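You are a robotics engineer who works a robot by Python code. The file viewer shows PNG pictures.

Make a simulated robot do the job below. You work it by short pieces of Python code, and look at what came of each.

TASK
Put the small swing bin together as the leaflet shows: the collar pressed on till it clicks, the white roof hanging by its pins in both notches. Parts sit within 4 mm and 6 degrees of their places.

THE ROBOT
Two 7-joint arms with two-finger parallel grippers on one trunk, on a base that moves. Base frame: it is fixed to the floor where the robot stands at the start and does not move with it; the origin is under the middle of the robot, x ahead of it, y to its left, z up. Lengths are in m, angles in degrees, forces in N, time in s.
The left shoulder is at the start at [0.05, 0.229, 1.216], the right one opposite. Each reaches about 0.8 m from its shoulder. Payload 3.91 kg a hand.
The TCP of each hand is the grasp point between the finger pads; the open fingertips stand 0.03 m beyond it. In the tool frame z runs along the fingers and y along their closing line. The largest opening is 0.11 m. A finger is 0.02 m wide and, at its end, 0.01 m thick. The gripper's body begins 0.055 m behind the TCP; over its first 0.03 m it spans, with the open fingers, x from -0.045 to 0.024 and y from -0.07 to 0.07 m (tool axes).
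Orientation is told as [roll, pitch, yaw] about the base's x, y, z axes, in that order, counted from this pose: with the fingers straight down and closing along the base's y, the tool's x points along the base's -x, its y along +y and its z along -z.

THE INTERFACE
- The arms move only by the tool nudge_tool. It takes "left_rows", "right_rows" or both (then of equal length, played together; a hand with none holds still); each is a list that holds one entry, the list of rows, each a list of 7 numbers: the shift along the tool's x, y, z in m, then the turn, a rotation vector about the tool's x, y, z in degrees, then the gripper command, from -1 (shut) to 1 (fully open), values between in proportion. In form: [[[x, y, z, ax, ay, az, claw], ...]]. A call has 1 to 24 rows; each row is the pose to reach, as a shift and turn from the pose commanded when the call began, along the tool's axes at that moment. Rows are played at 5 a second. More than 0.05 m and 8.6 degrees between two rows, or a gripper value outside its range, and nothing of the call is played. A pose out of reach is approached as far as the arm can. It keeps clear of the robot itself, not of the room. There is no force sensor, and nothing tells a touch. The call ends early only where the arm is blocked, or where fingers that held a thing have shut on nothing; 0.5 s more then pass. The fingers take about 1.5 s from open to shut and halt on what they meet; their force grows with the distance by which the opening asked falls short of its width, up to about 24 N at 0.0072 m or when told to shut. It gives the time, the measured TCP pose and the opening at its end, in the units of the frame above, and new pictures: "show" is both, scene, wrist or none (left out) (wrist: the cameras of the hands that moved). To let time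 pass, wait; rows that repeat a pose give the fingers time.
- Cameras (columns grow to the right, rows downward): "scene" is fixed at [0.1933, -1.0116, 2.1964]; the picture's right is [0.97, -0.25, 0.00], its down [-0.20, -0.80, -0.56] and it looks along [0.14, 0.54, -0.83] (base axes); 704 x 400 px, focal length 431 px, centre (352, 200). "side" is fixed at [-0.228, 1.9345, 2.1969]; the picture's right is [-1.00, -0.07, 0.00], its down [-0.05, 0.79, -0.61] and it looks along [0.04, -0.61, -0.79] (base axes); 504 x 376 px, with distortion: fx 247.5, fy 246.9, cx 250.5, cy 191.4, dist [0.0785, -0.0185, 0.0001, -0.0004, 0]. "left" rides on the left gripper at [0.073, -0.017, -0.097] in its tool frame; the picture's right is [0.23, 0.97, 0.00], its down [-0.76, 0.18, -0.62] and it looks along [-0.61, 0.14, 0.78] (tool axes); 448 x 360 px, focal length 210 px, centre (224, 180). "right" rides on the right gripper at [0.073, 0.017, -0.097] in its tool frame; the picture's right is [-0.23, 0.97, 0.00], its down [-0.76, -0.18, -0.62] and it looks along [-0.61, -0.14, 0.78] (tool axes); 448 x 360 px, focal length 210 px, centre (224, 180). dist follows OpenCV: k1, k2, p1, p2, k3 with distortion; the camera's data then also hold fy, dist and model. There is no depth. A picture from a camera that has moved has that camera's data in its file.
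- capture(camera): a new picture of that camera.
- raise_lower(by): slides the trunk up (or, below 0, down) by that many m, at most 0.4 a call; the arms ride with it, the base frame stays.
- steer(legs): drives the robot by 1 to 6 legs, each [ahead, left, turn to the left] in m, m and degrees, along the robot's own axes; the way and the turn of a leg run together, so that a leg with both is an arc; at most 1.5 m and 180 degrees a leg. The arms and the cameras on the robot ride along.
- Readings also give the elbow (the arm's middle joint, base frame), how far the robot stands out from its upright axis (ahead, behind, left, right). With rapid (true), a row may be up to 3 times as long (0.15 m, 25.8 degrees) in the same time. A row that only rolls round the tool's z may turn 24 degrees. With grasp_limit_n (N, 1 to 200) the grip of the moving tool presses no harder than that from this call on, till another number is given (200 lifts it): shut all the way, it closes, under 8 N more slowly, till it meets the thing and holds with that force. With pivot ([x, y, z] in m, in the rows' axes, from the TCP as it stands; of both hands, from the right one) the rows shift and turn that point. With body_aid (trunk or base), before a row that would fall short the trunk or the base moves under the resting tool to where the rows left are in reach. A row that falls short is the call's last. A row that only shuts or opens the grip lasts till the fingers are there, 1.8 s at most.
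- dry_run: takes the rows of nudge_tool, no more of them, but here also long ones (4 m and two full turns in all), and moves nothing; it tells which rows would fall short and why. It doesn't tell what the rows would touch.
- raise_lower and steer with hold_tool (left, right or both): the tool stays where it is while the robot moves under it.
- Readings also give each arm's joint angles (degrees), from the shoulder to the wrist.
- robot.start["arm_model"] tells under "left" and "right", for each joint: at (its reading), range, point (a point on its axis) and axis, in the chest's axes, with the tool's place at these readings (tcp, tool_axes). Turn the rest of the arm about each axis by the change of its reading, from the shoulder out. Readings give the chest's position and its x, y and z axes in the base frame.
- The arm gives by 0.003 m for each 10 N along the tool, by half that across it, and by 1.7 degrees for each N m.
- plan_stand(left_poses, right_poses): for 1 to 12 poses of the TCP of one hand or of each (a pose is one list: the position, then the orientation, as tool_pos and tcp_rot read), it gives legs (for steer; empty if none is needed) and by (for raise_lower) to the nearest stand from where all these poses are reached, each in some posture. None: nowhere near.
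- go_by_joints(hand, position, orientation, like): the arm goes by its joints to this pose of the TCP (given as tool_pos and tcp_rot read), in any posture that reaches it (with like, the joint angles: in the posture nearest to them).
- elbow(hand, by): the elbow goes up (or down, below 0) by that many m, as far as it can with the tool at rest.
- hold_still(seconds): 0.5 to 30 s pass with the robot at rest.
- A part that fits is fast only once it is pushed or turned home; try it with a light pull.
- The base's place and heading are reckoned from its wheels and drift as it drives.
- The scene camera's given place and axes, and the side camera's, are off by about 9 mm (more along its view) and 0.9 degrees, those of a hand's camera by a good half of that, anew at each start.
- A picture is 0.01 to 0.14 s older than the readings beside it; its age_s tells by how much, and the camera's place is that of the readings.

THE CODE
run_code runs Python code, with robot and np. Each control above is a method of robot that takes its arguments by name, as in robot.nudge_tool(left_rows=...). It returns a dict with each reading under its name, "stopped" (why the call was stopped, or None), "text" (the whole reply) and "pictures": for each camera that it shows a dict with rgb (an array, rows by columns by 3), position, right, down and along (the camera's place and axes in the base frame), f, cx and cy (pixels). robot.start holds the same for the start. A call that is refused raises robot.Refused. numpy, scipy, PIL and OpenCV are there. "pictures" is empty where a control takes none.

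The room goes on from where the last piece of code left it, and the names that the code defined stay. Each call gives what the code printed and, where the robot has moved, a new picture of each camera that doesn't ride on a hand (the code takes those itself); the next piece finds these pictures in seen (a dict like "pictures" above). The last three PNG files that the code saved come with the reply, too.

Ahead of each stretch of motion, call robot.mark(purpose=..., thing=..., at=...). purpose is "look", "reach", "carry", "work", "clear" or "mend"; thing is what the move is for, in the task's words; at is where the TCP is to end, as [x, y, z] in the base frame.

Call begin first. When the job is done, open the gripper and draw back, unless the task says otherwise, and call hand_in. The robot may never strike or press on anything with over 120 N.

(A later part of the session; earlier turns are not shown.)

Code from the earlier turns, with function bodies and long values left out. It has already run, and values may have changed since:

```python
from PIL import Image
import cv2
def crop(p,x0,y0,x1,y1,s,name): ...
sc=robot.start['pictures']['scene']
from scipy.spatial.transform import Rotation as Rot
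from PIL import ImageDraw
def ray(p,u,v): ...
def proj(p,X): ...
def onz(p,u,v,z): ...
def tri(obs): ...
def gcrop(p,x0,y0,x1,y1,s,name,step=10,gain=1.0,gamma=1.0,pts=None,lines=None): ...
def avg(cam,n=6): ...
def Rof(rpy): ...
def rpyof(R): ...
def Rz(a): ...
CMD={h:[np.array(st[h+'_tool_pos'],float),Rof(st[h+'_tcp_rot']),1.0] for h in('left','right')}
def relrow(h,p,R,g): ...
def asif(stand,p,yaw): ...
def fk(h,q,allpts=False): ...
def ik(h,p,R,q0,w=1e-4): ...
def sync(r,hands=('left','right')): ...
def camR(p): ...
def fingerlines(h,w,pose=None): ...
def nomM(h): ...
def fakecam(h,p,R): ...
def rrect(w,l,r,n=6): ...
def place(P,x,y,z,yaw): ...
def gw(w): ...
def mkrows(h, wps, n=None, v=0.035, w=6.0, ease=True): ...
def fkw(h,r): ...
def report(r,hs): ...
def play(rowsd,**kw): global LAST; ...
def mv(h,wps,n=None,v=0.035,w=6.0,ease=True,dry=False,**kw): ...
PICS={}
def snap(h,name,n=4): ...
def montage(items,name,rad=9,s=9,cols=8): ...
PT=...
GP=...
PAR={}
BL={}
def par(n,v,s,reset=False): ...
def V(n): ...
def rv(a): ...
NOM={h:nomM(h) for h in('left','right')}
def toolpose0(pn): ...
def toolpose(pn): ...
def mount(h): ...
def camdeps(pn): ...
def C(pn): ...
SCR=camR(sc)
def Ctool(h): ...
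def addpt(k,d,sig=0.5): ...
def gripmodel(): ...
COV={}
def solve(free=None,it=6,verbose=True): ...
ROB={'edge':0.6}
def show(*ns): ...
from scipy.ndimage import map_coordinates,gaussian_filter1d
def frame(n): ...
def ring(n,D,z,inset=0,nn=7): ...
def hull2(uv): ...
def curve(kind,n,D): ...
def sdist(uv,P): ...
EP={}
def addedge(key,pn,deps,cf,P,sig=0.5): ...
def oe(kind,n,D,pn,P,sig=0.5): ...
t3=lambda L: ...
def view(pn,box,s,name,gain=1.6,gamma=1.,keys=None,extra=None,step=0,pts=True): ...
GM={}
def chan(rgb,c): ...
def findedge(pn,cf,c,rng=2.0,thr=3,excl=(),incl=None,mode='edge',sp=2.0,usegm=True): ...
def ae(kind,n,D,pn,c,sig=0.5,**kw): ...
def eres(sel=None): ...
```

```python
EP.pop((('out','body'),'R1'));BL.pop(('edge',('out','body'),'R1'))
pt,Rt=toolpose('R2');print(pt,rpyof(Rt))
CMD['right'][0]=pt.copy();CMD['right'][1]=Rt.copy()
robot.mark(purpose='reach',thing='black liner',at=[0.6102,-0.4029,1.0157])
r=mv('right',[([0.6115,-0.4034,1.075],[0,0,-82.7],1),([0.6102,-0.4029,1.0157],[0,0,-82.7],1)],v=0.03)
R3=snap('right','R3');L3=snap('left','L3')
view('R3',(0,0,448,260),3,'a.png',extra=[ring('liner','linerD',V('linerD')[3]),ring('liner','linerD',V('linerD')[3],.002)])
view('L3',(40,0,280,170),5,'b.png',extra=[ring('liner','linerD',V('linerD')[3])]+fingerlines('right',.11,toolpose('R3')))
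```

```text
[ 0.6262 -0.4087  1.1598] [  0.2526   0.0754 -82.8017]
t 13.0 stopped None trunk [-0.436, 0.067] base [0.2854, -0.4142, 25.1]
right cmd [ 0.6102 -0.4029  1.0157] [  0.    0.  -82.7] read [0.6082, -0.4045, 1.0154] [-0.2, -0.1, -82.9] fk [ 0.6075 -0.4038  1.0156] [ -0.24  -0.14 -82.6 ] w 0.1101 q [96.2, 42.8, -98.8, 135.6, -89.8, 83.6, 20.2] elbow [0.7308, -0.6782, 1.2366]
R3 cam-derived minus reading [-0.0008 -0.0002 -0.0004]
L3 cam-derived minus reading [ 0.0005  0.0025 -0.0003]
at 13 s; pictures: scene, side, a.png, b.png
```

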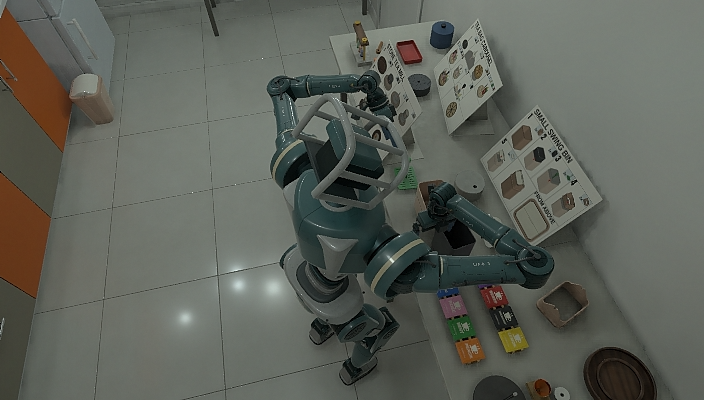

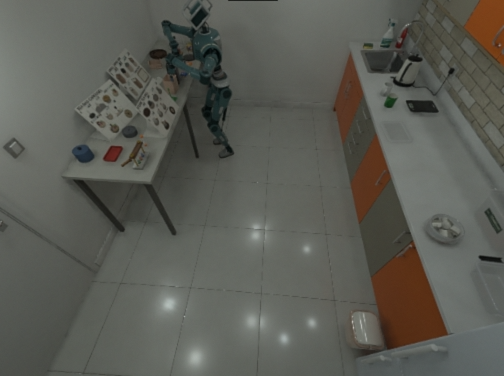

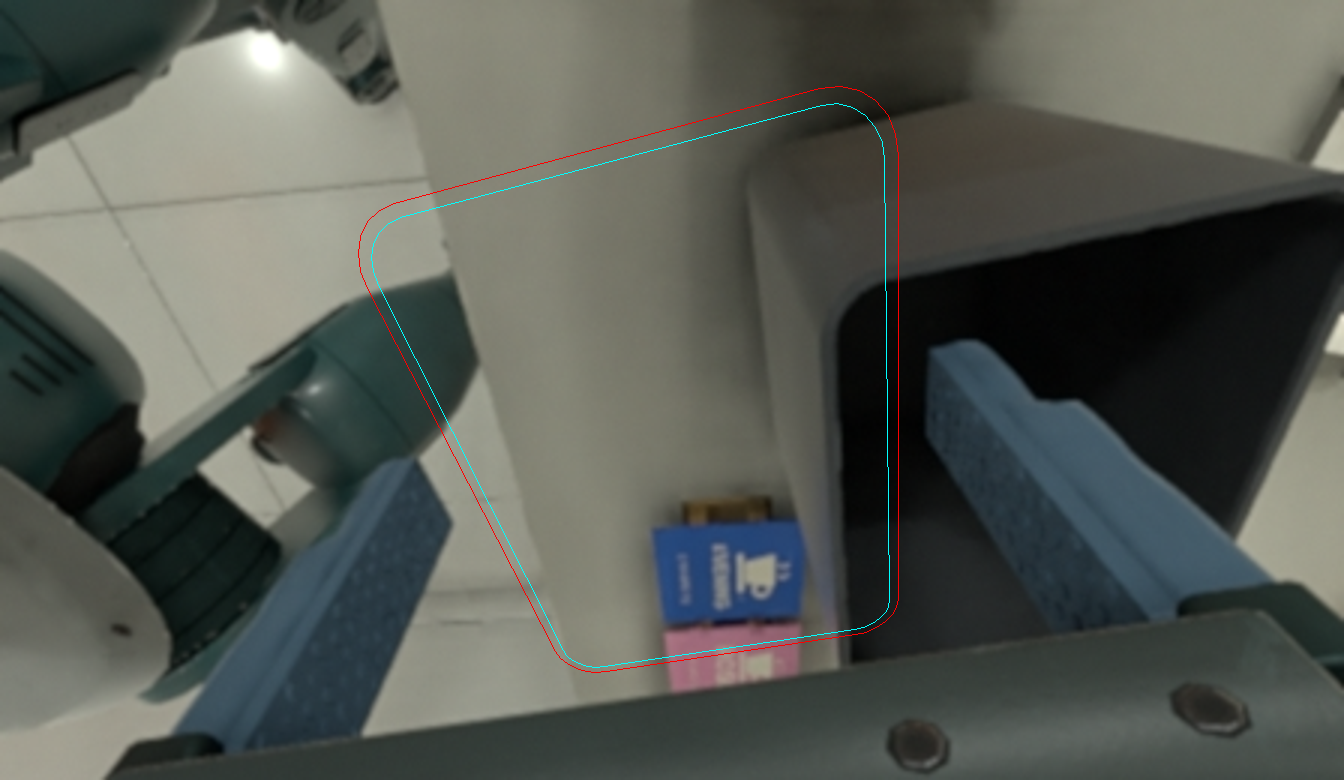

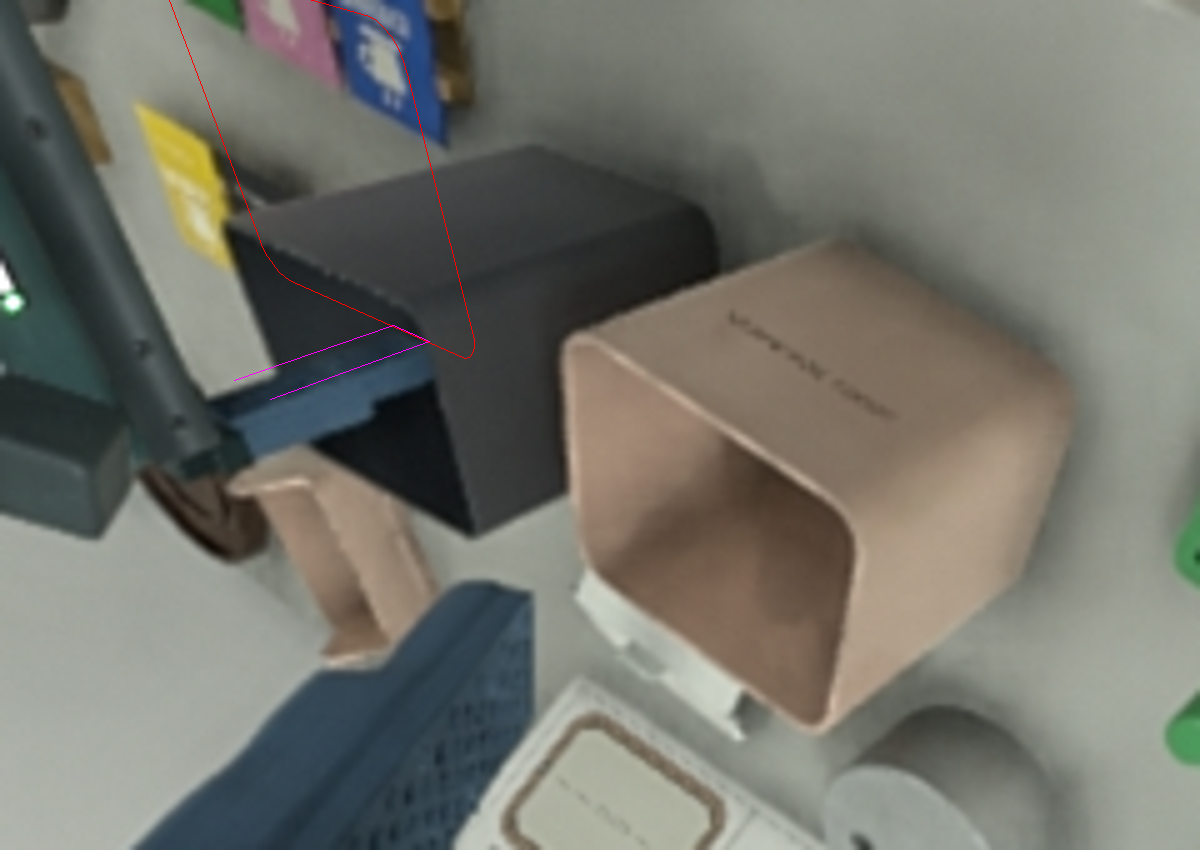

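```python
SC2=avg('scene',3);PICS['SC2']=dict(SC2,hand='scene')
par('liner2',[.685,-.425,5,0,0,0],[.05,.05,20,1e-5,3,3])
oe('in','liner2','linerD','R3',t3([(850,650),(843,500),(838,340),(850,300),(880,282),(1000,260),(1150,228),(1320,196),(1300,350),(1230,520)]),2)
oe('hull','liner2','linerD','R3',t3([(748,190),(770,158),(860,128),(970,100),(1150,140),(1320,172),(775,400)]),2)
oe('hull','liner2','linerD','L3',np.array([(226,228),(380,185),(535,146),(620,175),(700,208),(718,260),(540,505),(472,536),(400,495),(255,315)])/5+[40,0],2)
ROB['edge']=20;solve(['liner2'],it=10);ROB['edge']=.6;solve(['liner2'],it=6);show('liner2')
for it in range(2):
    ae('in','liner2','linerD','R3','dark',rng=2.5,incl=[(270,50,448,110),(270,50,300,220)],thr=2)
    ae('hull','liner2','linerD','R3','dark',rng=2.5,thr=2,excl=[(240,100,290,260),(260,0,325,60)])
    ae('hull','liner2','linerD','L3','dark',rng=2,excl=[(148,50,200,120),(70,30,105,48)])
    ae('in','liner2','linerD','L3','dark',rng=2,thr=2,incl=[(88,44,126,66),(124,78,140,104)])
    ae('mid','body','bodyD','L3','lum',rng=2,mode='ridge',thr=6,sig=0.7);ae('hull','body','bodyD','L3','tan',rng=2);ae('out','grid','gridD','L3','green',rng=2)
    solve(['liner2','p_L3','p_R3'],it=5)
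show('liner2','p_L3','p_R3');eres(['R3','L3'])
view('R3',(200,0,448,260),4,'a.png');view('L3',(0,0,448,260),3,'b.png')
gcrop(SC2,380,140,620,380,4.5,'c.png',gain=1.5,step=0)
```

```text
rms 0.5617797087611263 27
rms 0.32142226523654155 27
liner2 [ 0.6857 -0.421   6.031  -0.     -0.0853 -0.2449] +- [0.0015 0.0012 0.8395 0.     0.4879 0.6697]
rms 0.24783556176699212 713
rms 0.24341643118537354 705
liner2 [ 0.6856 -0.4204  6.1166  0.      0.1178  0.1301] +- [0.0005 0.0006 0.1573 0.     0.1179 0.168 ]
p_L3 [-0.0002 -0.0002 -0.0004  0.0182  0.0154 -0.0697] +- [0.0004 0.0004 0.0004 0.0661 0.0794 0.0667]
p_R3 [ 0.001  -0.     -0.0004  0.0147  0.0094 -0.0062] +- [0.0004 0.0005 0.0003 0.0933 0.0945 0.0967]
('in', 'liner2') R3 142 med 0.0 mad 0.2
('hull', 'liner2') R3 96 med -0.01 mad 0.12
('hull', 'liner2') L3 87 med 0.08 mad 0.18
('in', 'liner2') L3 42 med -0.01 mad 0.15
('mid', 'body') L3 103 med 0.13 mad 0.13
('hull', 'body') L3 127 med -0.06 mad 0.58
('out', 'grid') L3 108 med 0.12 mad 0.19
at 13 s; pictures: a.png, b.png, c.png
```

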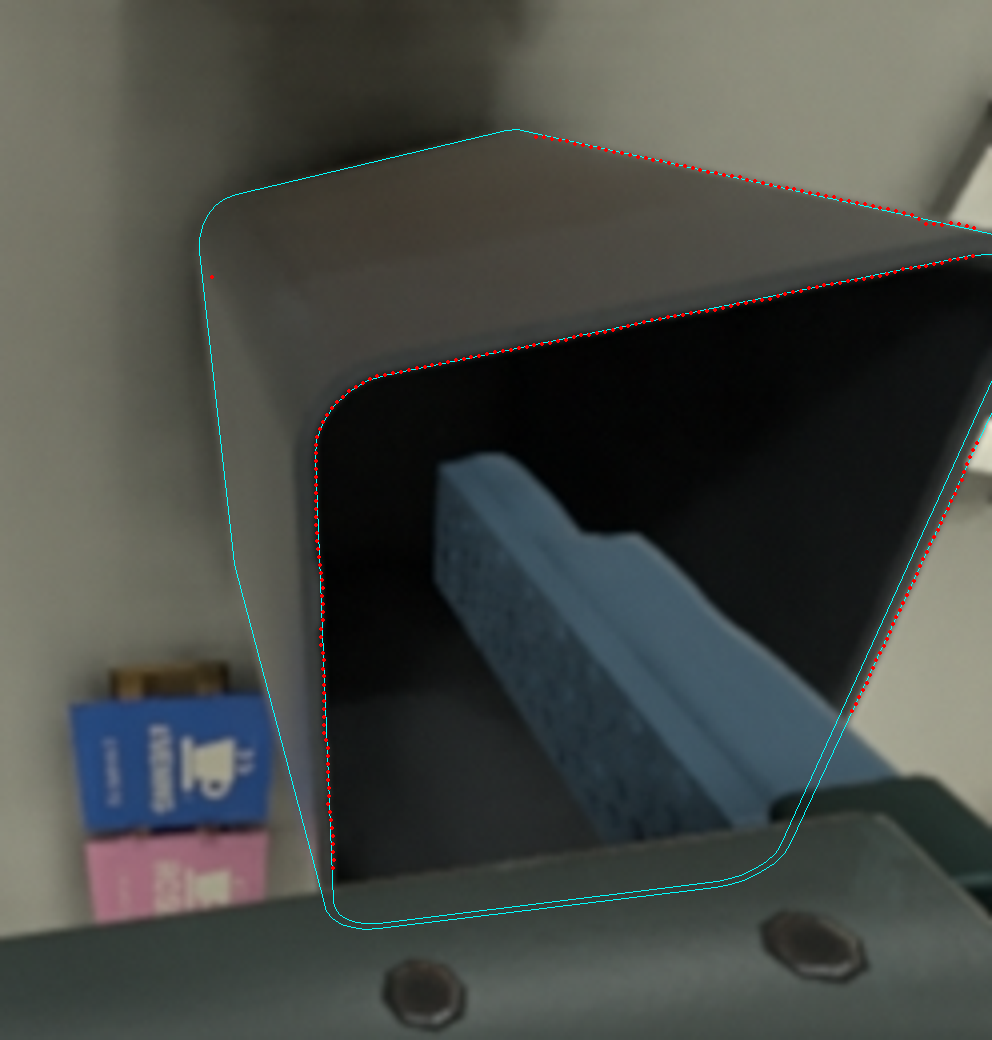

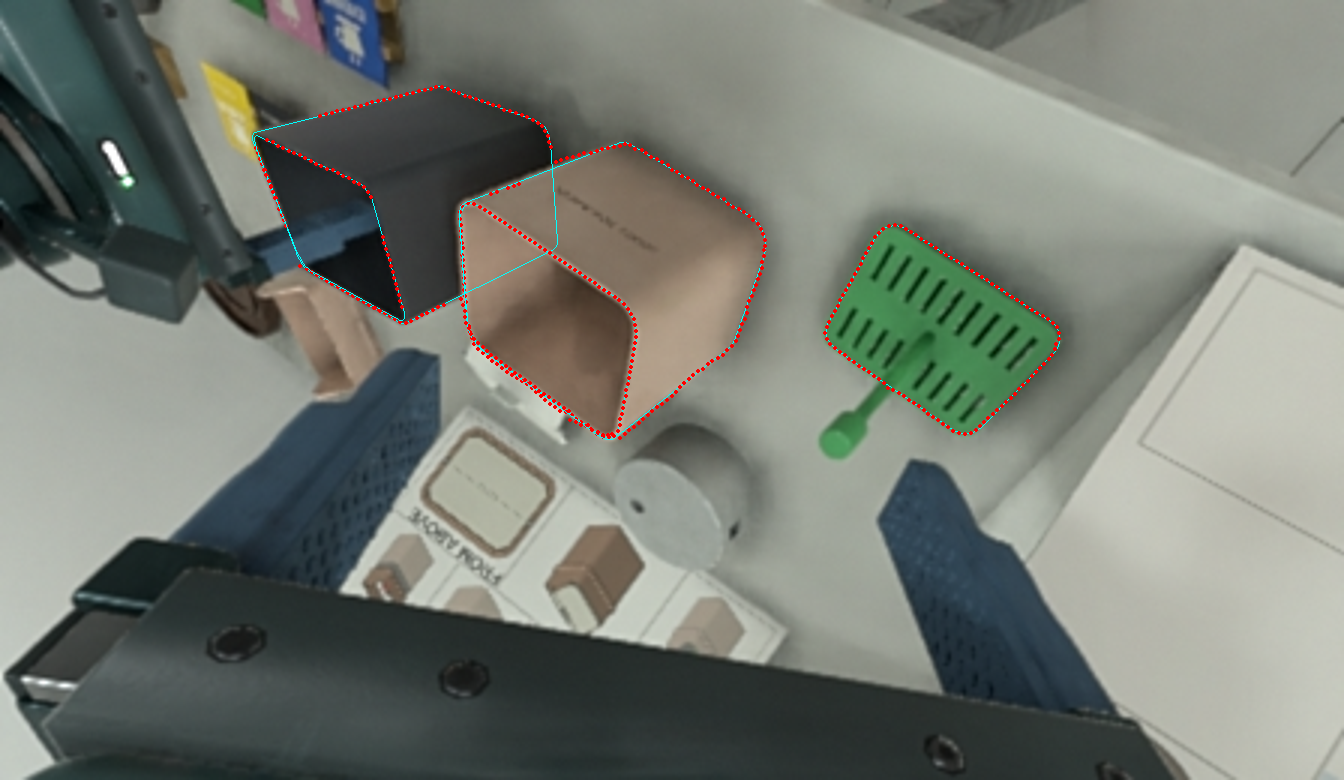

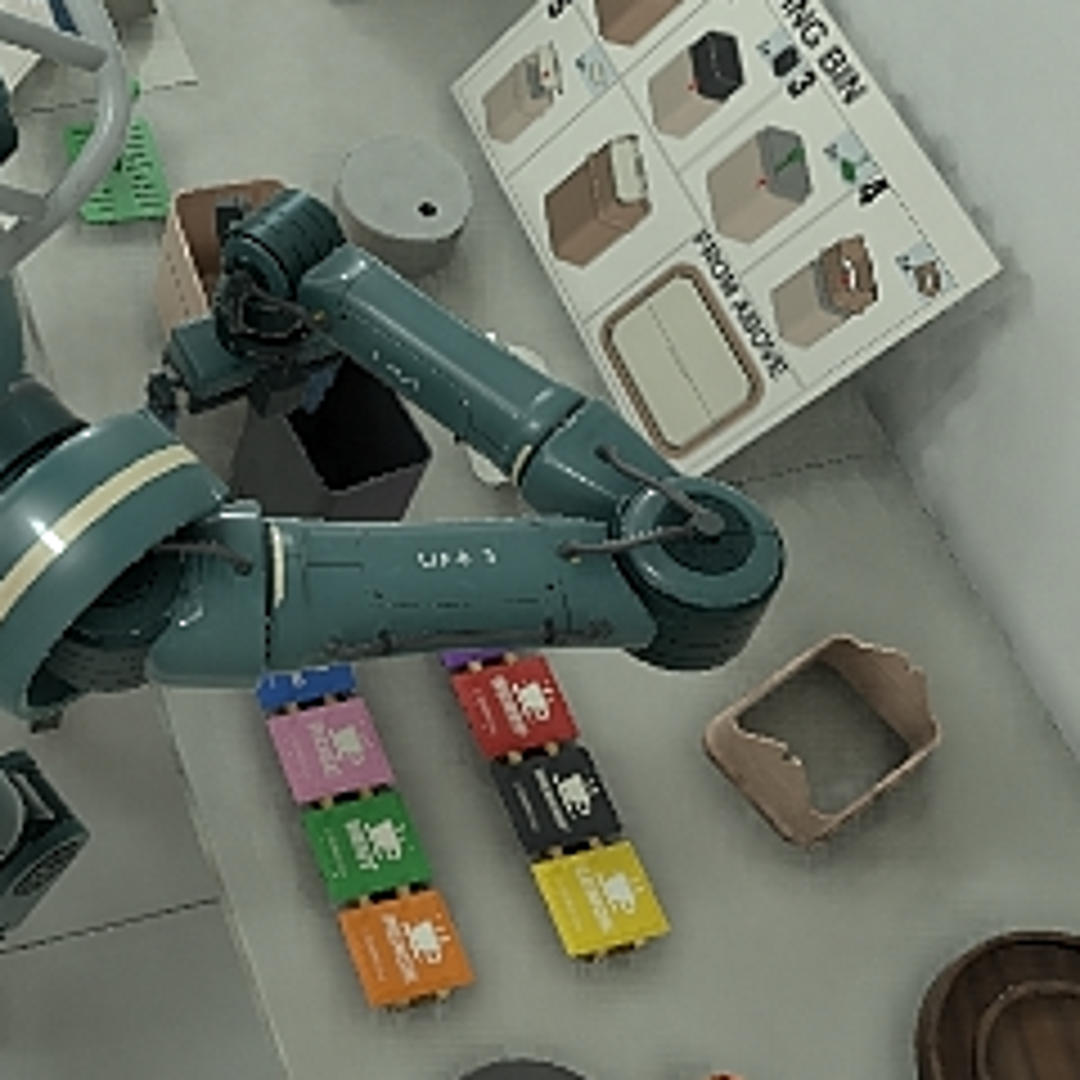

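```python
def adopt(pn):
    pt,Rt=toolpose(pn);h=PICS[pn]['hand'];print('adopt',h,pt,rpyof(Rt).round(2),'diff',pt-CMD[h][0])
    CMD[h][0]=pt.copy();CMD[h][1]=Rt.copy()
adopt('R3')
robot.mark(purpose='mend',thing='black liner',at=[0.6856,-0.4204,1.045])
r=mv('right',[([0.611,-0.405,1.043],[0,0,-83],1),([0.647,-0.4125,1.056],[0,0,-83.5],1),([0.6856,-0.4204,1.045],[0,0,-83.9],1)],v=0.02)
R4=snap('right','R4')
view('R4',(0,0,448,260),3,'a.png',extra=[ring('liner2','linerD',V('linerD')[3]),ring('liner2','linerD',V('linerD')[3],.002)])
```

```text
adopt right [ 0.6088 -0.4046  1.0148] [ -0.28  -0.12 -82.78] diff [-0.0014 -0.0017 -0.0009]
t 14.8 stopped None trunk [-0.436, 0.067] base [0.2854, -0.4142, 25.1]
right cmd [ 0.6856 -0.4204  1.045 ] [  0.    0.  -83.9] read [0.6864, -0.42, 1.0458] [0.2, 0.1, -84.0] fk [ 0.6854 -0.4191  1.0465] [  0.19   0.06 -83.98] w 0.1101 q [99.5, 50.8, -96.5, 125.5, -84.8, 87.2, 3.4] elbow [0.7148, -0.7204, 1.2512]
R4 cam-derived minus reading [-0.0014  0.0002 -0.001 ]
at 15 s; pictures: scene, side, a.png
```

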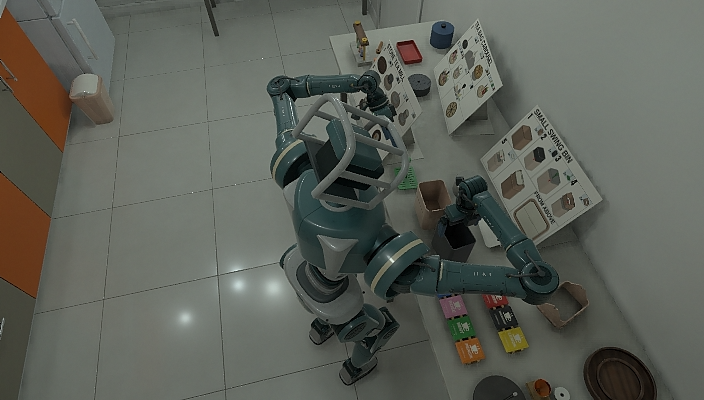

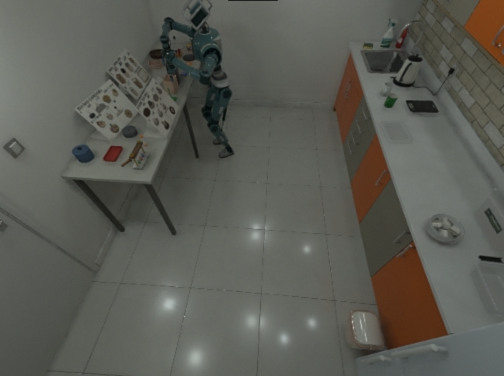

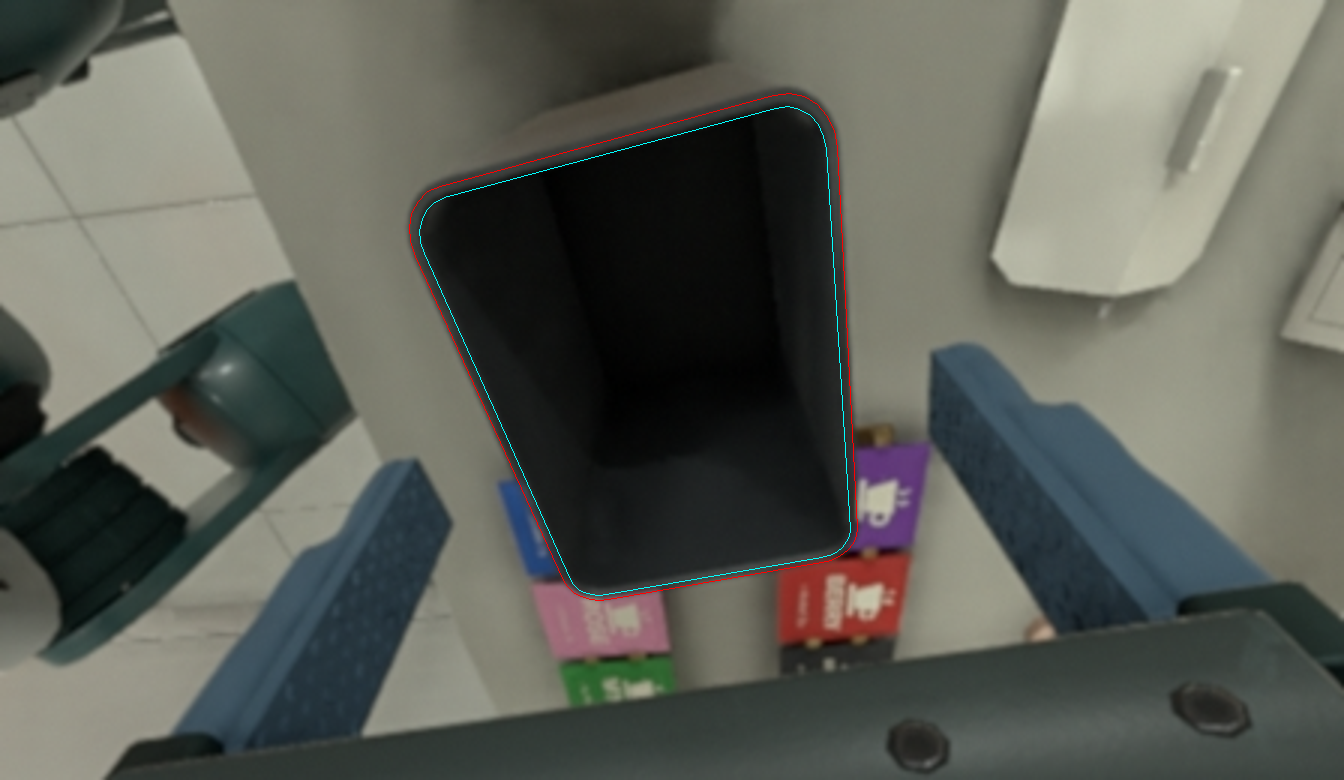

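```python
addpt('leafBR',{'R4':(427,112)});addpt('pinB',{'R4':(367.7,106)},.8);addpt('blue-+',{'R4':(166.3,160.7),'R3':(217.5,176.3)});addpt('purp++',{'R4':(310,147.3)},1.);addpt('red--',{'R4':(259.7,215)});addpt('red+-',{'R4':(298.3,211.3)})
for it in range(2):
    ae('hull','liner2','linerD','R4','dark',rng=2.5,excl=[(150,0,258,60),(160,158,182,196),(258,140,300,200)])
    ae('in','liner2','linerD','R4','dark',rng=2.5,incl=[(150,0,275,66)])
    solve(it=3)
show('m_left','m_right','f_left','f_right','grip','zt','body','bodyD','liner2','linerD','grid','gridD','p_R3','p_R4','p_L3');eres(['R4','R3'])
print(toolpose('R4')[0],rpyof(toolpose('R4')[1]))
```

```text
rms 0.28992834640206777 3011
rms 0.2850051787781956 3010
m_left [ 0.0011  0.0014 -0.0038  1.0927 -0.4649  0.108 ] +- [0.0003 0.0002 0.0008 0.0596 0.084  0.0735]
m_right [-0.0046 -0.0012  0.0069 -0.0933 -0.3977 -0.3869] +- [0.0003 0.0002 0.0008 0.0552 0.0864 0.0734]
f_left [-0.0755] +- [0.3669]
f_right [-0.5735] +- [0.3433]
grip [ 0.0092  0.0299  0.0552  0.0227 -0.0626  0.025   0.0455] +- [0.0001 0.0006 0.0002 0.0004 0.0008 0.0002 0.0004]
zt [0.8618] +- [0.0009]
body [ 0.6745 -0.2594 -3.563 ] +- [0.0004 0.0004 0.1888]
bodyD [0.0951 0.1229 0.0161 0.1222 0.0024] +- [0.0003 0.0004 0.0005 0.0005 0.0002]
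liner2 [ 0.6857 -0.4202  6.1432  0.      0.0914  0.1487] +- [0.0006 0.0006 0.1302 0.     0.1396 0.1776]
linerD [0.0858 0.1135 0.0107 0.137  0.002 ] +- [0.0003 0.0004 0.0003 0.0005 0.0001]
grid [ 0.6385 -0.0868 -6.3417 -0.      0.     -0.    ] +- [0.0007 0.0006 0.2735 0.     0.001  0.001 ]
gridD [0.0771 0.1051 0.0113 0.0084 0.13   0.007 ] +- [0.0004 0.0004 0.0008 0.0008 0.03   0.003 ]
p_R3 [ 0.001   0.0002 -0.0001  0.0243 -0.0124  0.0284] +- [0.0005 0.0005 0.0005 0.0899 0.0928 0.0881]
p_R4 [-0.     -0.0002 -0.0001 -0.0247 -0.0596  0.0451] +- [0.0005 0.0005 0.0004 0.0882 0.0864 0.0785]
p_L3 [-0.0002 -0.0001 -0.0003 -0.0125  0.0095 -0.014 ] +- [0.0005 0.0006 0.0005 0.0735 0.0842 0.0741]
('in', 'liner2') R3 142 med 0.04 mad 0.16
('hull', 'liner2') R3 96 med -0.01 mad 0.1
('hull', 'liner2') R4 161 med -0.07 mad 0.11
('in', 'liner2') R4 66 med -0.0 mad 0.11
[ 0.6857 -0.4201  1.0452] [  0.2495   0.0032 -83.956 ]
at 15 s; pictures: none, as the robot has not moved
```

```python
def grip_row(rows,g):
    x=rows[-1].copy();x[6]=g;return np.vstack([rows,x])
robot.mark(purpose='reach',thing='black liner',at=[0.6857,-0.4203,1.0155])
rows=grip_row(mkrows('right',[([0.6857,-0.4203,1.0155],[0,0,-83.9],1)],v=0.012),-1)
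r=play({'right':rows})
R5=snap('right','R5');L5=snap('left','L5')
view('R5',(0,0,448,260),3,'a.png',extra=[ring('liner2','linerD',V('linerD')[3]),ring('liner2','linerD',V('linerD')[3],.002)])
view('L5',(40,0,280,170),5,'b.png',extra=[ring('liner2','linerD',V('linerD')[3]),ring('body','bodyD',V('bodyD')[3])])
```

```text
t 17.0 stopped None trunk [-0.436, 0.067] base [0.2854, -0.4142, 25.1]
right cmd [ 0.6857 -0.4203  1.0155] [  0.    0.  -83.9] read [0.6853, -0.4202, 1.0172] [0.3, 0.1, -84.0] fk [ 0.685  -0.4192  1.0169] [  0.19   0.07 -84.02] w 0.0872 q [95.9, 50.7, -98.6, 125.7, -89.5, 84.5, 3.9] elbow [0.7153, -0.7167, 1.2358]
R5 cam-derived minus reading [-0.0002  0.0001 -0.0013]
L5 cam-derived minus reading [ 0.0005  0.0025 -0.0003]
at 17 s; pictures: scene, side, a.png, b.png
```

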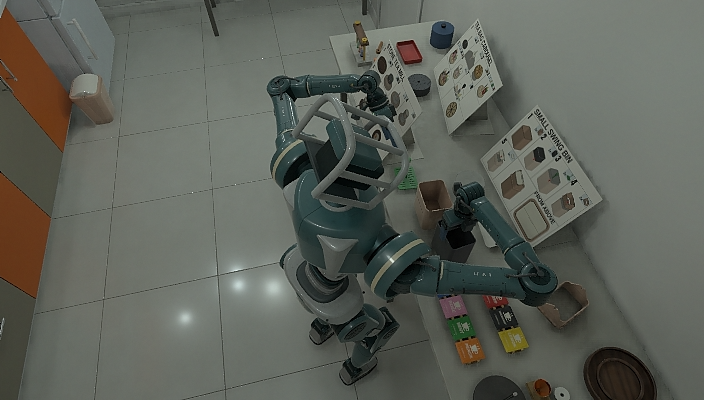

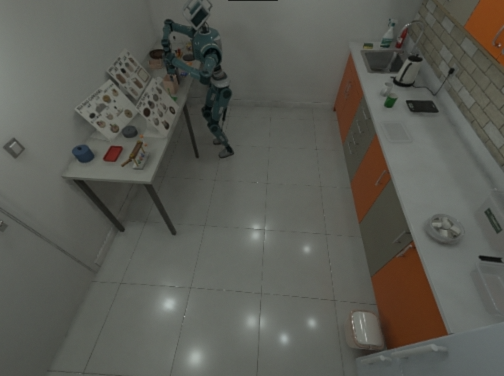

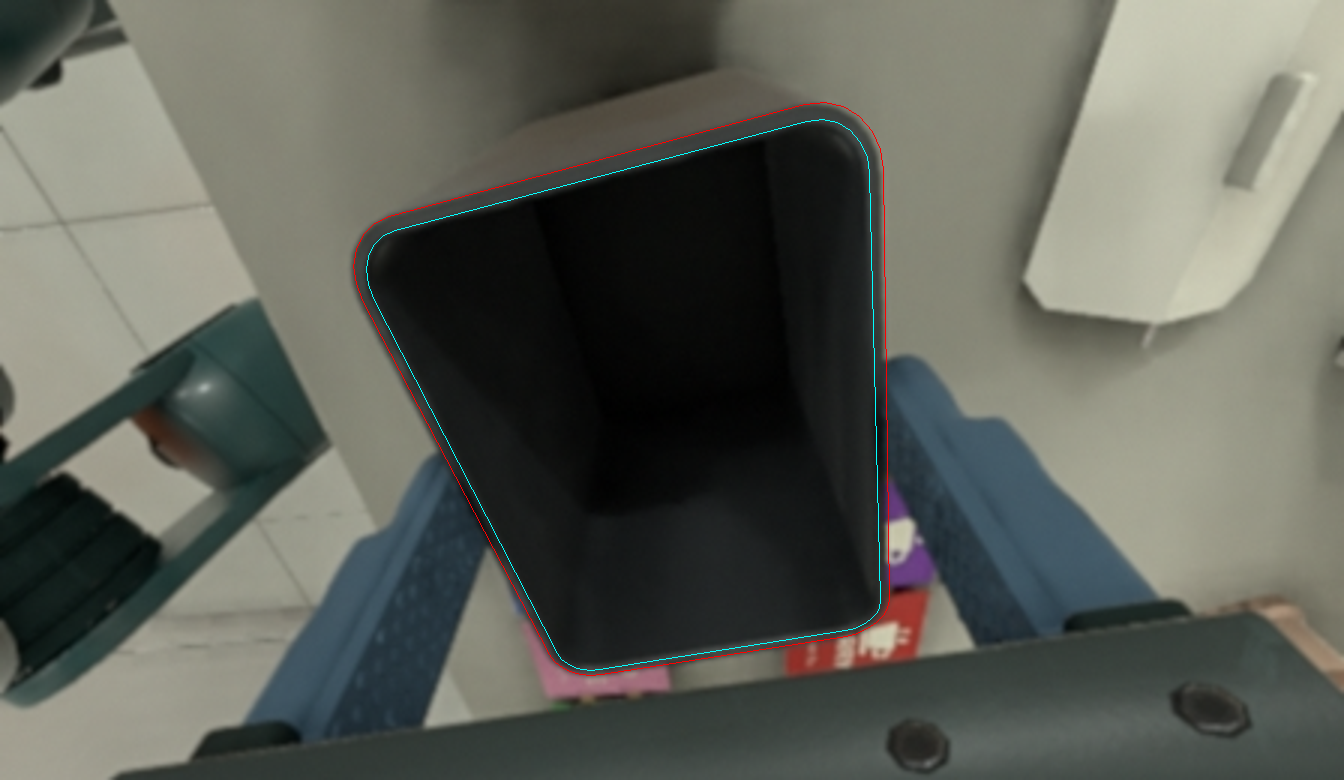

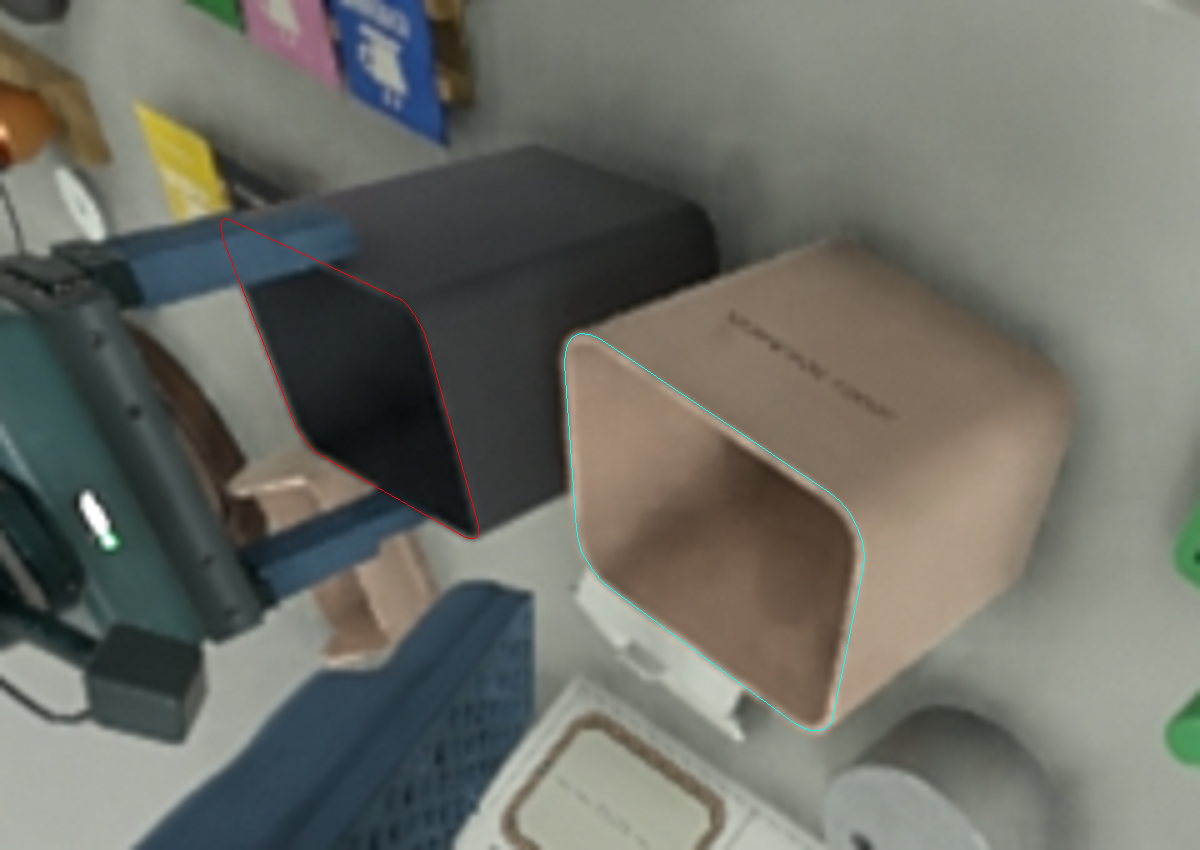

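```python
robot.mark(purpose='carry',thing='black liner',at=[0.6745,-0.2594,1.148])
r=mv('right',[([0.6857,-0.4203,1.08],[0,0,-84],None),([0.685,-0.408,1.15],[0,0,-86],None),([0.680,-0.34,1.168],[0,0,-90.5],None),([0.6745,-0.2594,1.149],[0,0,-93.5],None)],v=0.03)
R6=snap('right','R6');L6=snap('left','L6')
def carried(n,src,pa,pb,sig=[.003,.003,2,.003,2,2]):
    p,R=frame(src);pA,RA=toolpose(pa);camdeps(pb);pB,RB=toolpose(pb);Q=RB@RA.T;p2=pB+Q@(p-pA);R2_=Q@R
    yaw=np.degrees(np.arctan2(R2_[1,0]-R2_[0,1],R2_[0,0]+R2_[1,1]));t=Rot.from_matrix(rv([0,0,-yaw])@R2_).as_rotvec(degrees=True)
    par(n,[p2[0],p2[1],yaw,p2[2]-V('zt')[0],t[0],t[1]],sig,reset=True);print('predicted',n,V(n))
carried('liner6','liner2','R5','R6')
ex=[ring('liner6','linerD',V('linerD')[3]),ring('liner6','linerD',0),ring('body','bodyD',V('bodyD')[3],.0024)]
view('R6',(80,0,340,240),4,'a.png',extra=ex)
view('L6',(40,30,280,200),5,'b.png',extra=ex)
```

```text
t 19.6 stopped None trunk [-0.436, 0.067] base [0.2854, -0.4143, 25.1]
right cmd [ 0.6745 -0.2594  1.149 ] [  0.    0.  -93.5] read [0.6741, -0.2602, 1.15] [-0.2, -0.2, -93.6] fk [ 0.6739 -0.2587  1.1504] [ -0.27  -0.17 -93.59] w 0.0872 q [109.4, 18.9, -91.0, 95.4, -70.9, 93.6, 15.7] elbow [0.715, -0.5577, 1.3183]
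R6 cam-derived minus reading [ 0.0001  0.0006 -0.0003]
predicted liner6 [ 0.6732 -0.2605 -3.4867  0.1333 -0.1552  0.6579]
L6 cam-derived minus reading [ 0.0004  0.0025 -0.0003]
at 20 s; pictures: scene, side, a.png, b.png
```

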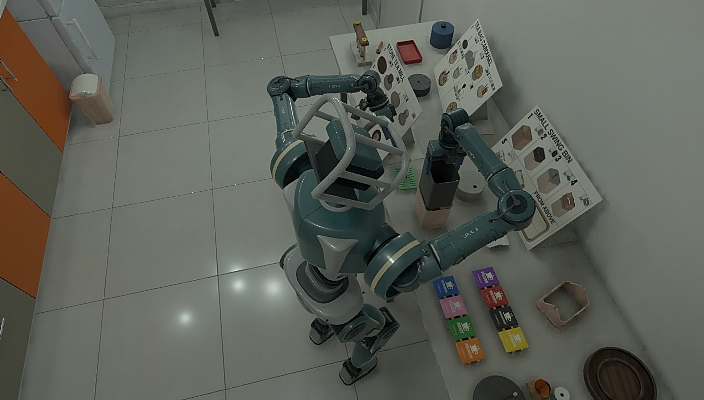

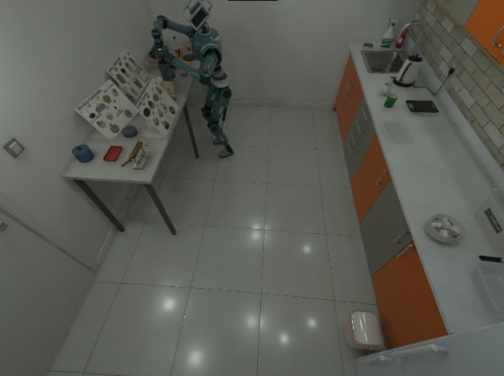

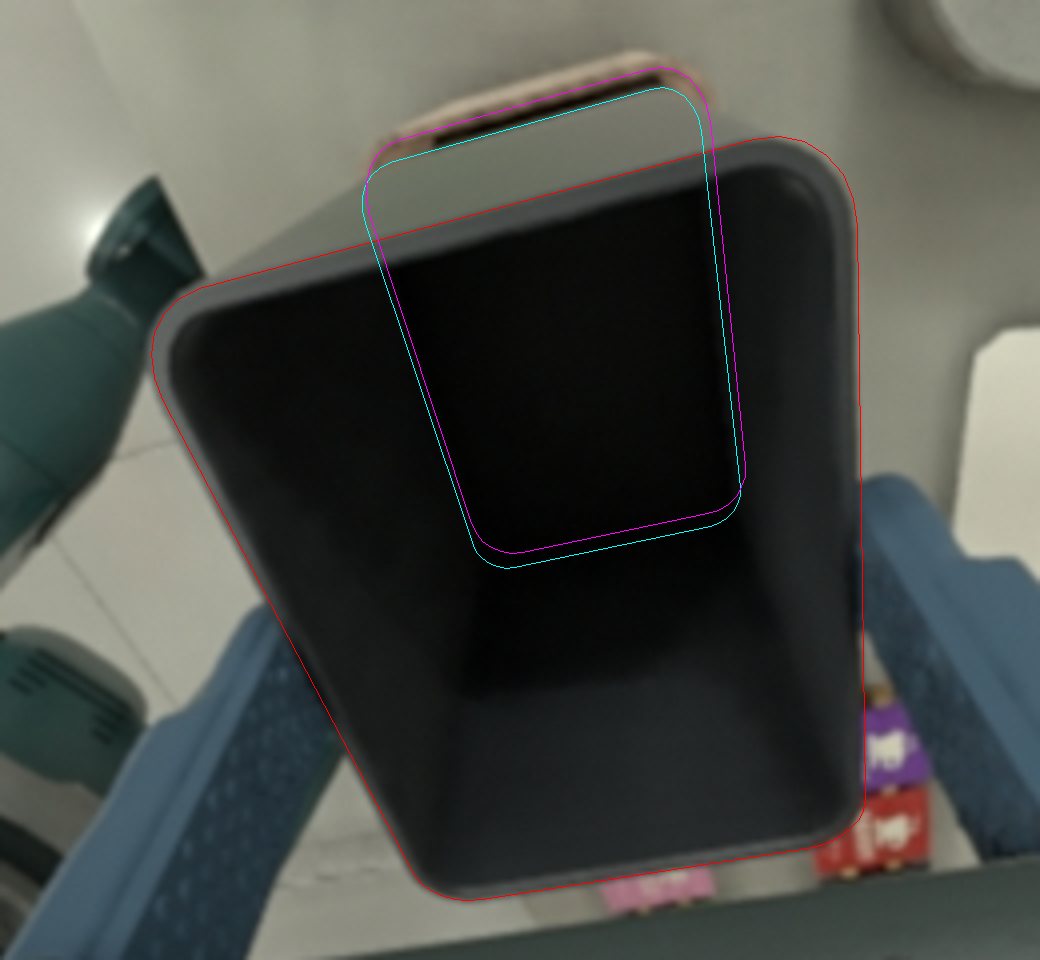

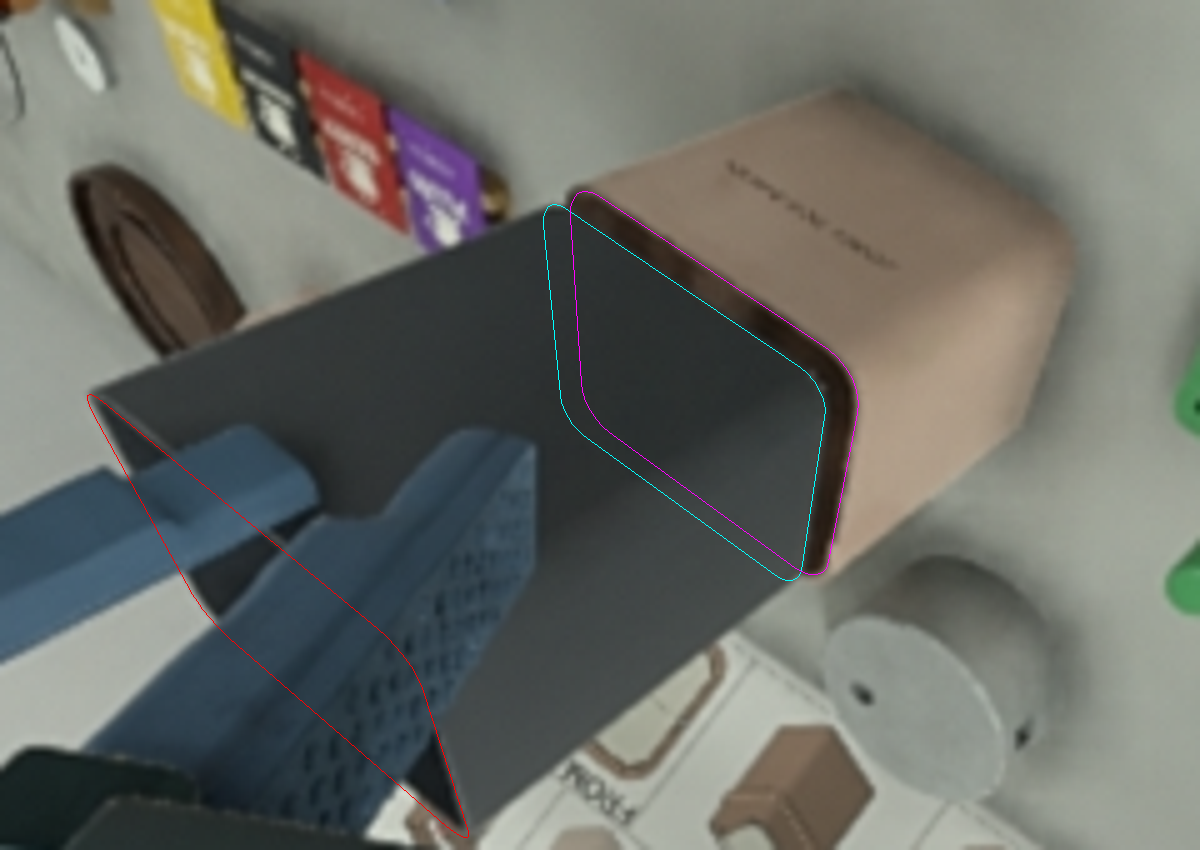

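```python
def same(pa,pb,s=0.0002,a=0.03):
    def f():
        A,RA=toolpose(pa);B,RB=toolpose(pb)
        return np.r_[(A-B)/s,np.degrees(cv2.Rodrigues(RA@RB.T)[0][:,0])/a]
    BL[('same',pa,pb)]=(camdeps(pa)+camdeps(pb),f)
ROB['same']=50
for it in range(2):
    for pn,n in(('R5','liner2'),('R6','liner6')):
        ae('hull',n,'linerD',pn,'dark',rng=2,excl=[(125,0,280,72),(125,115,172,200),(285,115,320,200),(110,70,122,110)])
        ae('in',n,'linerD',pn,'dark',rng=2,incl=[(120,0,290,90)])
    ae('hull','liner6','linerD','L6','dark',rng=2,incl=[(58,80,120,110),(135,148,196,200)])
    ae('in','liner6','linerD','L6','dark',rng=2,incl=[(120,170,140,200),(58,108,72,122)],thr=2)
    addedge(('bot','liner6'),'L6',['liner6','linerD','zt'],curve('hull','liner6','linerD'),findedge('L6',curve('hull','liner6','linerD'),'lum',rng=1.5,incl=[(190,100,215,142)],thr=2))
    addedge(('bot','liner6'),'R6',['liner6','linerD','zt'],curve('hull','liner6','linerD'),findedge('R6',curve('hull','liner6','linerD'),'lum',rng=1.5,incl=[(190,10,243,45)],thr=2),sig=1)
    ae('in','body','bodyD','L6','dark',rng=1.5,thr=8);ae('hull','body','bodyD','L6','tan',rng=2,incl=[(160,30,260,68),(215,30,260,150)]);ae('out','grid','gridD','L6','green',rng=2)
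    ae('mid','body','bodyD','R6','lum',rng=2,mode='ridge',thr=6,sig=1,incl=[(170,5,262,45)])
    ae('hull','body','bodyD','R6','tan',rng=2.5,sig=1,incl=[(165,5,182,45),(245,5,265,27)])
    solve(it=3)
show('m_left','m_right','zt','body','bodyD','liner6','linerD','p_R6','p_L6');eres(['R6','L6','R5'])
print(toolpose('R6')[0],rpyof(toolpose('R6')[1]))
view('R6',(160,0,280,70),10,'a.png');view('L6',(40,30,280,200),5,'b.png')
```

```text
rms 0.2741830618081852 3894
rms 0.27420459067265485 3934
m_left [ 0.0011  0.0013 -0.0038  1.075  -0.4724  0.0882] +- [0.0003 0.0002 0.0008 0.0566 0.074  0.0695]
m_right [-0.0045 -0.0012  0.0069 -0.0877 -0.4399 -0.3934] +- [0.0003 0.0002 0.0007 0.0536 0.0781 0.0717]
zt [0.8617] +- [0.0008]
body [ 0.6744 -0.2593 -3.5306] +- [0.0004 0.0004 0.169 ]
bodyD [0.0951 0.1233 0.0167 0.1224 0.0024] +- [0.0003 0.0004 0.0005 0.0004 0.0002]
liner6 [ 0.6725 -0.2607 -3.4881  0.1326 -0.0436  0.8032] +- [0.0005 0.0004 0.1568 0.0004 0.1111 0.1934]
linerD [0.0859 0.1139 0.011  0.1372 0.0022] +- [0.0002 0.0003 0.0002 0.0004 0.0001]
p_R6 [ 0.0001 -0.     -0.0008 -0.0776  0.0244  0.0058] +- [0.0005 0.0004 0.0004 0.0879 0.092  0.0968]
p_L6 [-0.0001 -0.0003  0.0001  0.0269  0.0402 -0.0089] +- [0.0005 0.0005 0.0005 0.0735 0.0788 0.0746]
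('hull', 'liner2') R5 123 med -0.0 mad 0.1
('in', 'liner2') R5 110 med 0.02 mad 0.14
('hull', 'liner6') R6 121 med -0.01 mad 0.11
('in', 'liner6') R6 110 med 0.02 mad 0.21
('hull', 'liner6') L6 71 med -0.05 mad 0.08
('in', 'liner6') L6 29 med -0.01 mad 0.09
('bot', 'liner6') L6 24 med -0.1 mad 0.11
('bot', 'liner6') R6 27 med -0.06 mad 0.06
('in', 'body') L6 56 med 0.01 mad 0.31
('hull', 'body') L6 93 med 0.01 mad 0.21
('out', 'grid') L6 108 med 0.02 mad 0.1
('mid', 'body') R6 32 med 1.08 mad 1.08
('hull', 'body') R6 20 med 0.73 mad 0.73
[ 0.6742 -0.2599  1.149 ] [ -0.24    -0.2497 -93.6062]
at 20 s; pictures: a.png, b.png
```

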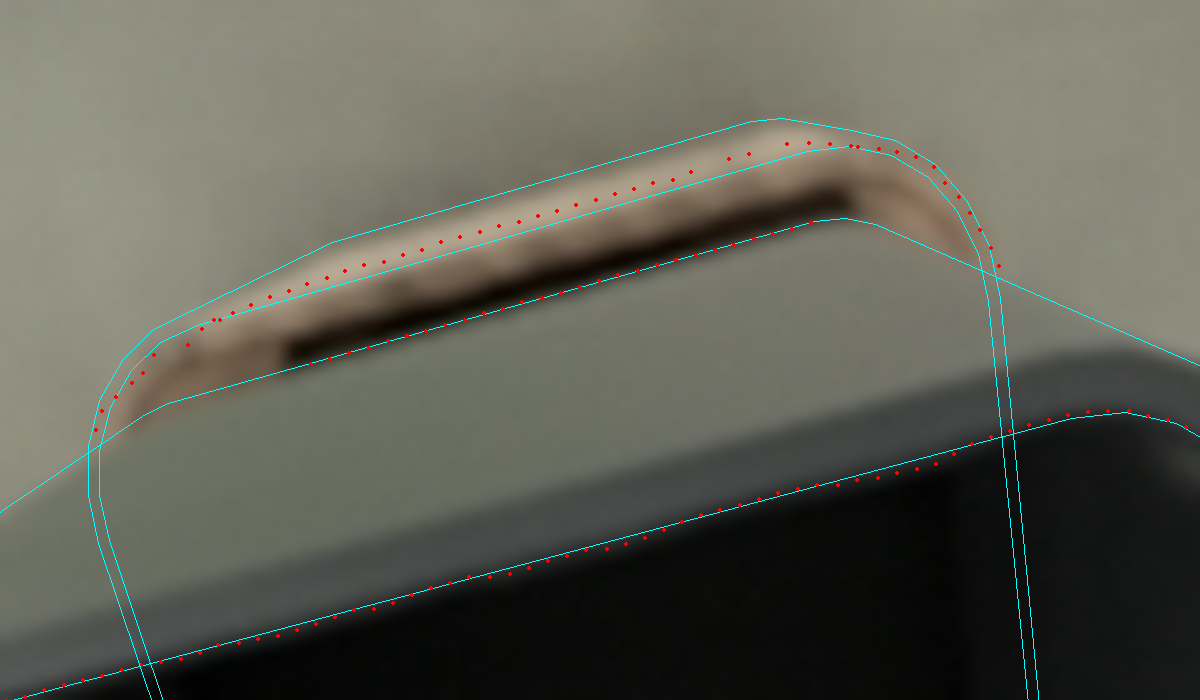

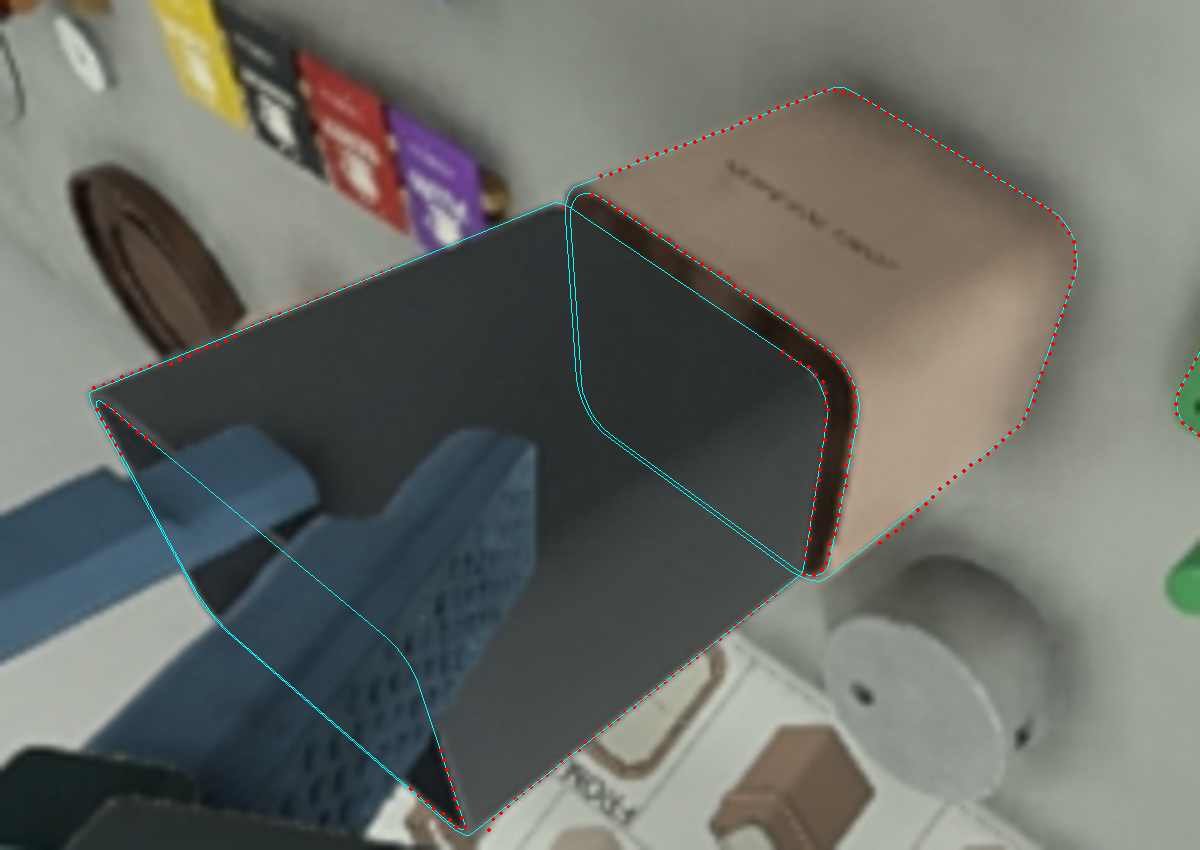

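```python
def drop(key,pn): EP.pop((key,pn),None);BL.pop(('edge',key,pn),None)
drop(('mid','body'),'R6');drop(('hull','body'),'R6')
p,R,g=CMD['right']
robot.mark(purpose='carry',thing='black liner',at=[0.6748,-0.258,1.018])
Rn=rv([0,-0.55,0])@R
r=mv('right',[(p+[0.0003,0.0014,-0.008],Rn,None)],n=2)
R7=snap('right','R7');L7=snap('left','L7')
carried('liner7','liner6','R6','R7')
def fitliner(n,Rp,Lp):
  for it in range(2):
    ae('hull',n,'linerD',Rp,'dark',rng=2,excl=[(125,0,280,72),(125,115,172,200),(285,115,320,200),(110,70,122,110)])
    ae('in',n,'linerD',Rp,'dark',rng=2,incl=[(120,0,290,90)])
    ae('hull',n,'linerD',Lp,'dark',rng=2,incl=[(58,80,120,110),(135,148,196,200)])
    addedge(('bot',n),Lp,[n,'linerD','zt'],curve('hull',n,'linerD'),findedge(Lp,curve('hull',n,'linerD'),'lum',rng=1.5,incl=[(190,100,215,142)],thr=2),sig=1.5)
    addedge(('bot',n),Rp,[n,'linerD','zt'],curve('hull',n,'linerD'),findedge(Rp,curve('hull',n,'linerD'),'lum',rng=1.5,incl=[(190,10,243,45)],thr=2),sig=1)
    ae('hull','body','bodyD',Lp,'tan',rng=2,incl=[(160,30,260,68),(215,30,260,150)]);ae('out','grid','gridD',Lp,'green',rng=2)
    solve([n,'p_'+Rp,'p_'+Lp],it=4)
  show(n,'body');print(toolpose(Rp)[0],rpyof(toolpose(Rp)[1]))
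same('L6','L7');fitliner('liner7','R7','L7')
view('R7',(160,0,280,70),10,'a.png',keys=[]);view('L7',(120,40,270,170),7,'b.png',keys=[])
```

```text
t 20.5 stopped None trunk [-0.436, 0.067] base [0.2854, -0.4142, 25.1]
right cmd [ 0.6748 -0.258   1.141 ] [  0.55   0.03 -93.5 ] read [0.6753, -0.259, 1.1412] [0.4, 0.3, -93.6] fk [ 0.675  -0.2579  1.1427] [  0.4    0.3  -93.65] w 0.0872 q [108.8, 19.1, -91.5, 96.3, -72.3, 92.5, 16.2] elbow [0.7208, -0.5583, 1.3126]
R7 cam-derived minus reading [-0.0009 -0.0003  0.0005]
predicted liner7 [ 0.6749 -0.2587 -3.5871  0.125   0.4258  0.135 ]
L7 cam-derived minus reading [ 0.0004  0.0025 -0.0003]
rms 0.2038512515617773 555
rms 0.20361100667298931 556
liner7 [ 0.6756 -0.2591 -3.5793  0.1248  0.1942 -0.1386] +- [0.0006 0.0004 0.1489 0.0005 0.1108 0.2686]
body [ 0.6744 -0.2593 -3.5306] +- [0.0004 0.0004 0.169 ]
[ 0.6749 -0.2589  1.1412] [  0.4204   0.2157 -93.7029]
at 20 s; pictures: scene, side, a.png, b.png
```

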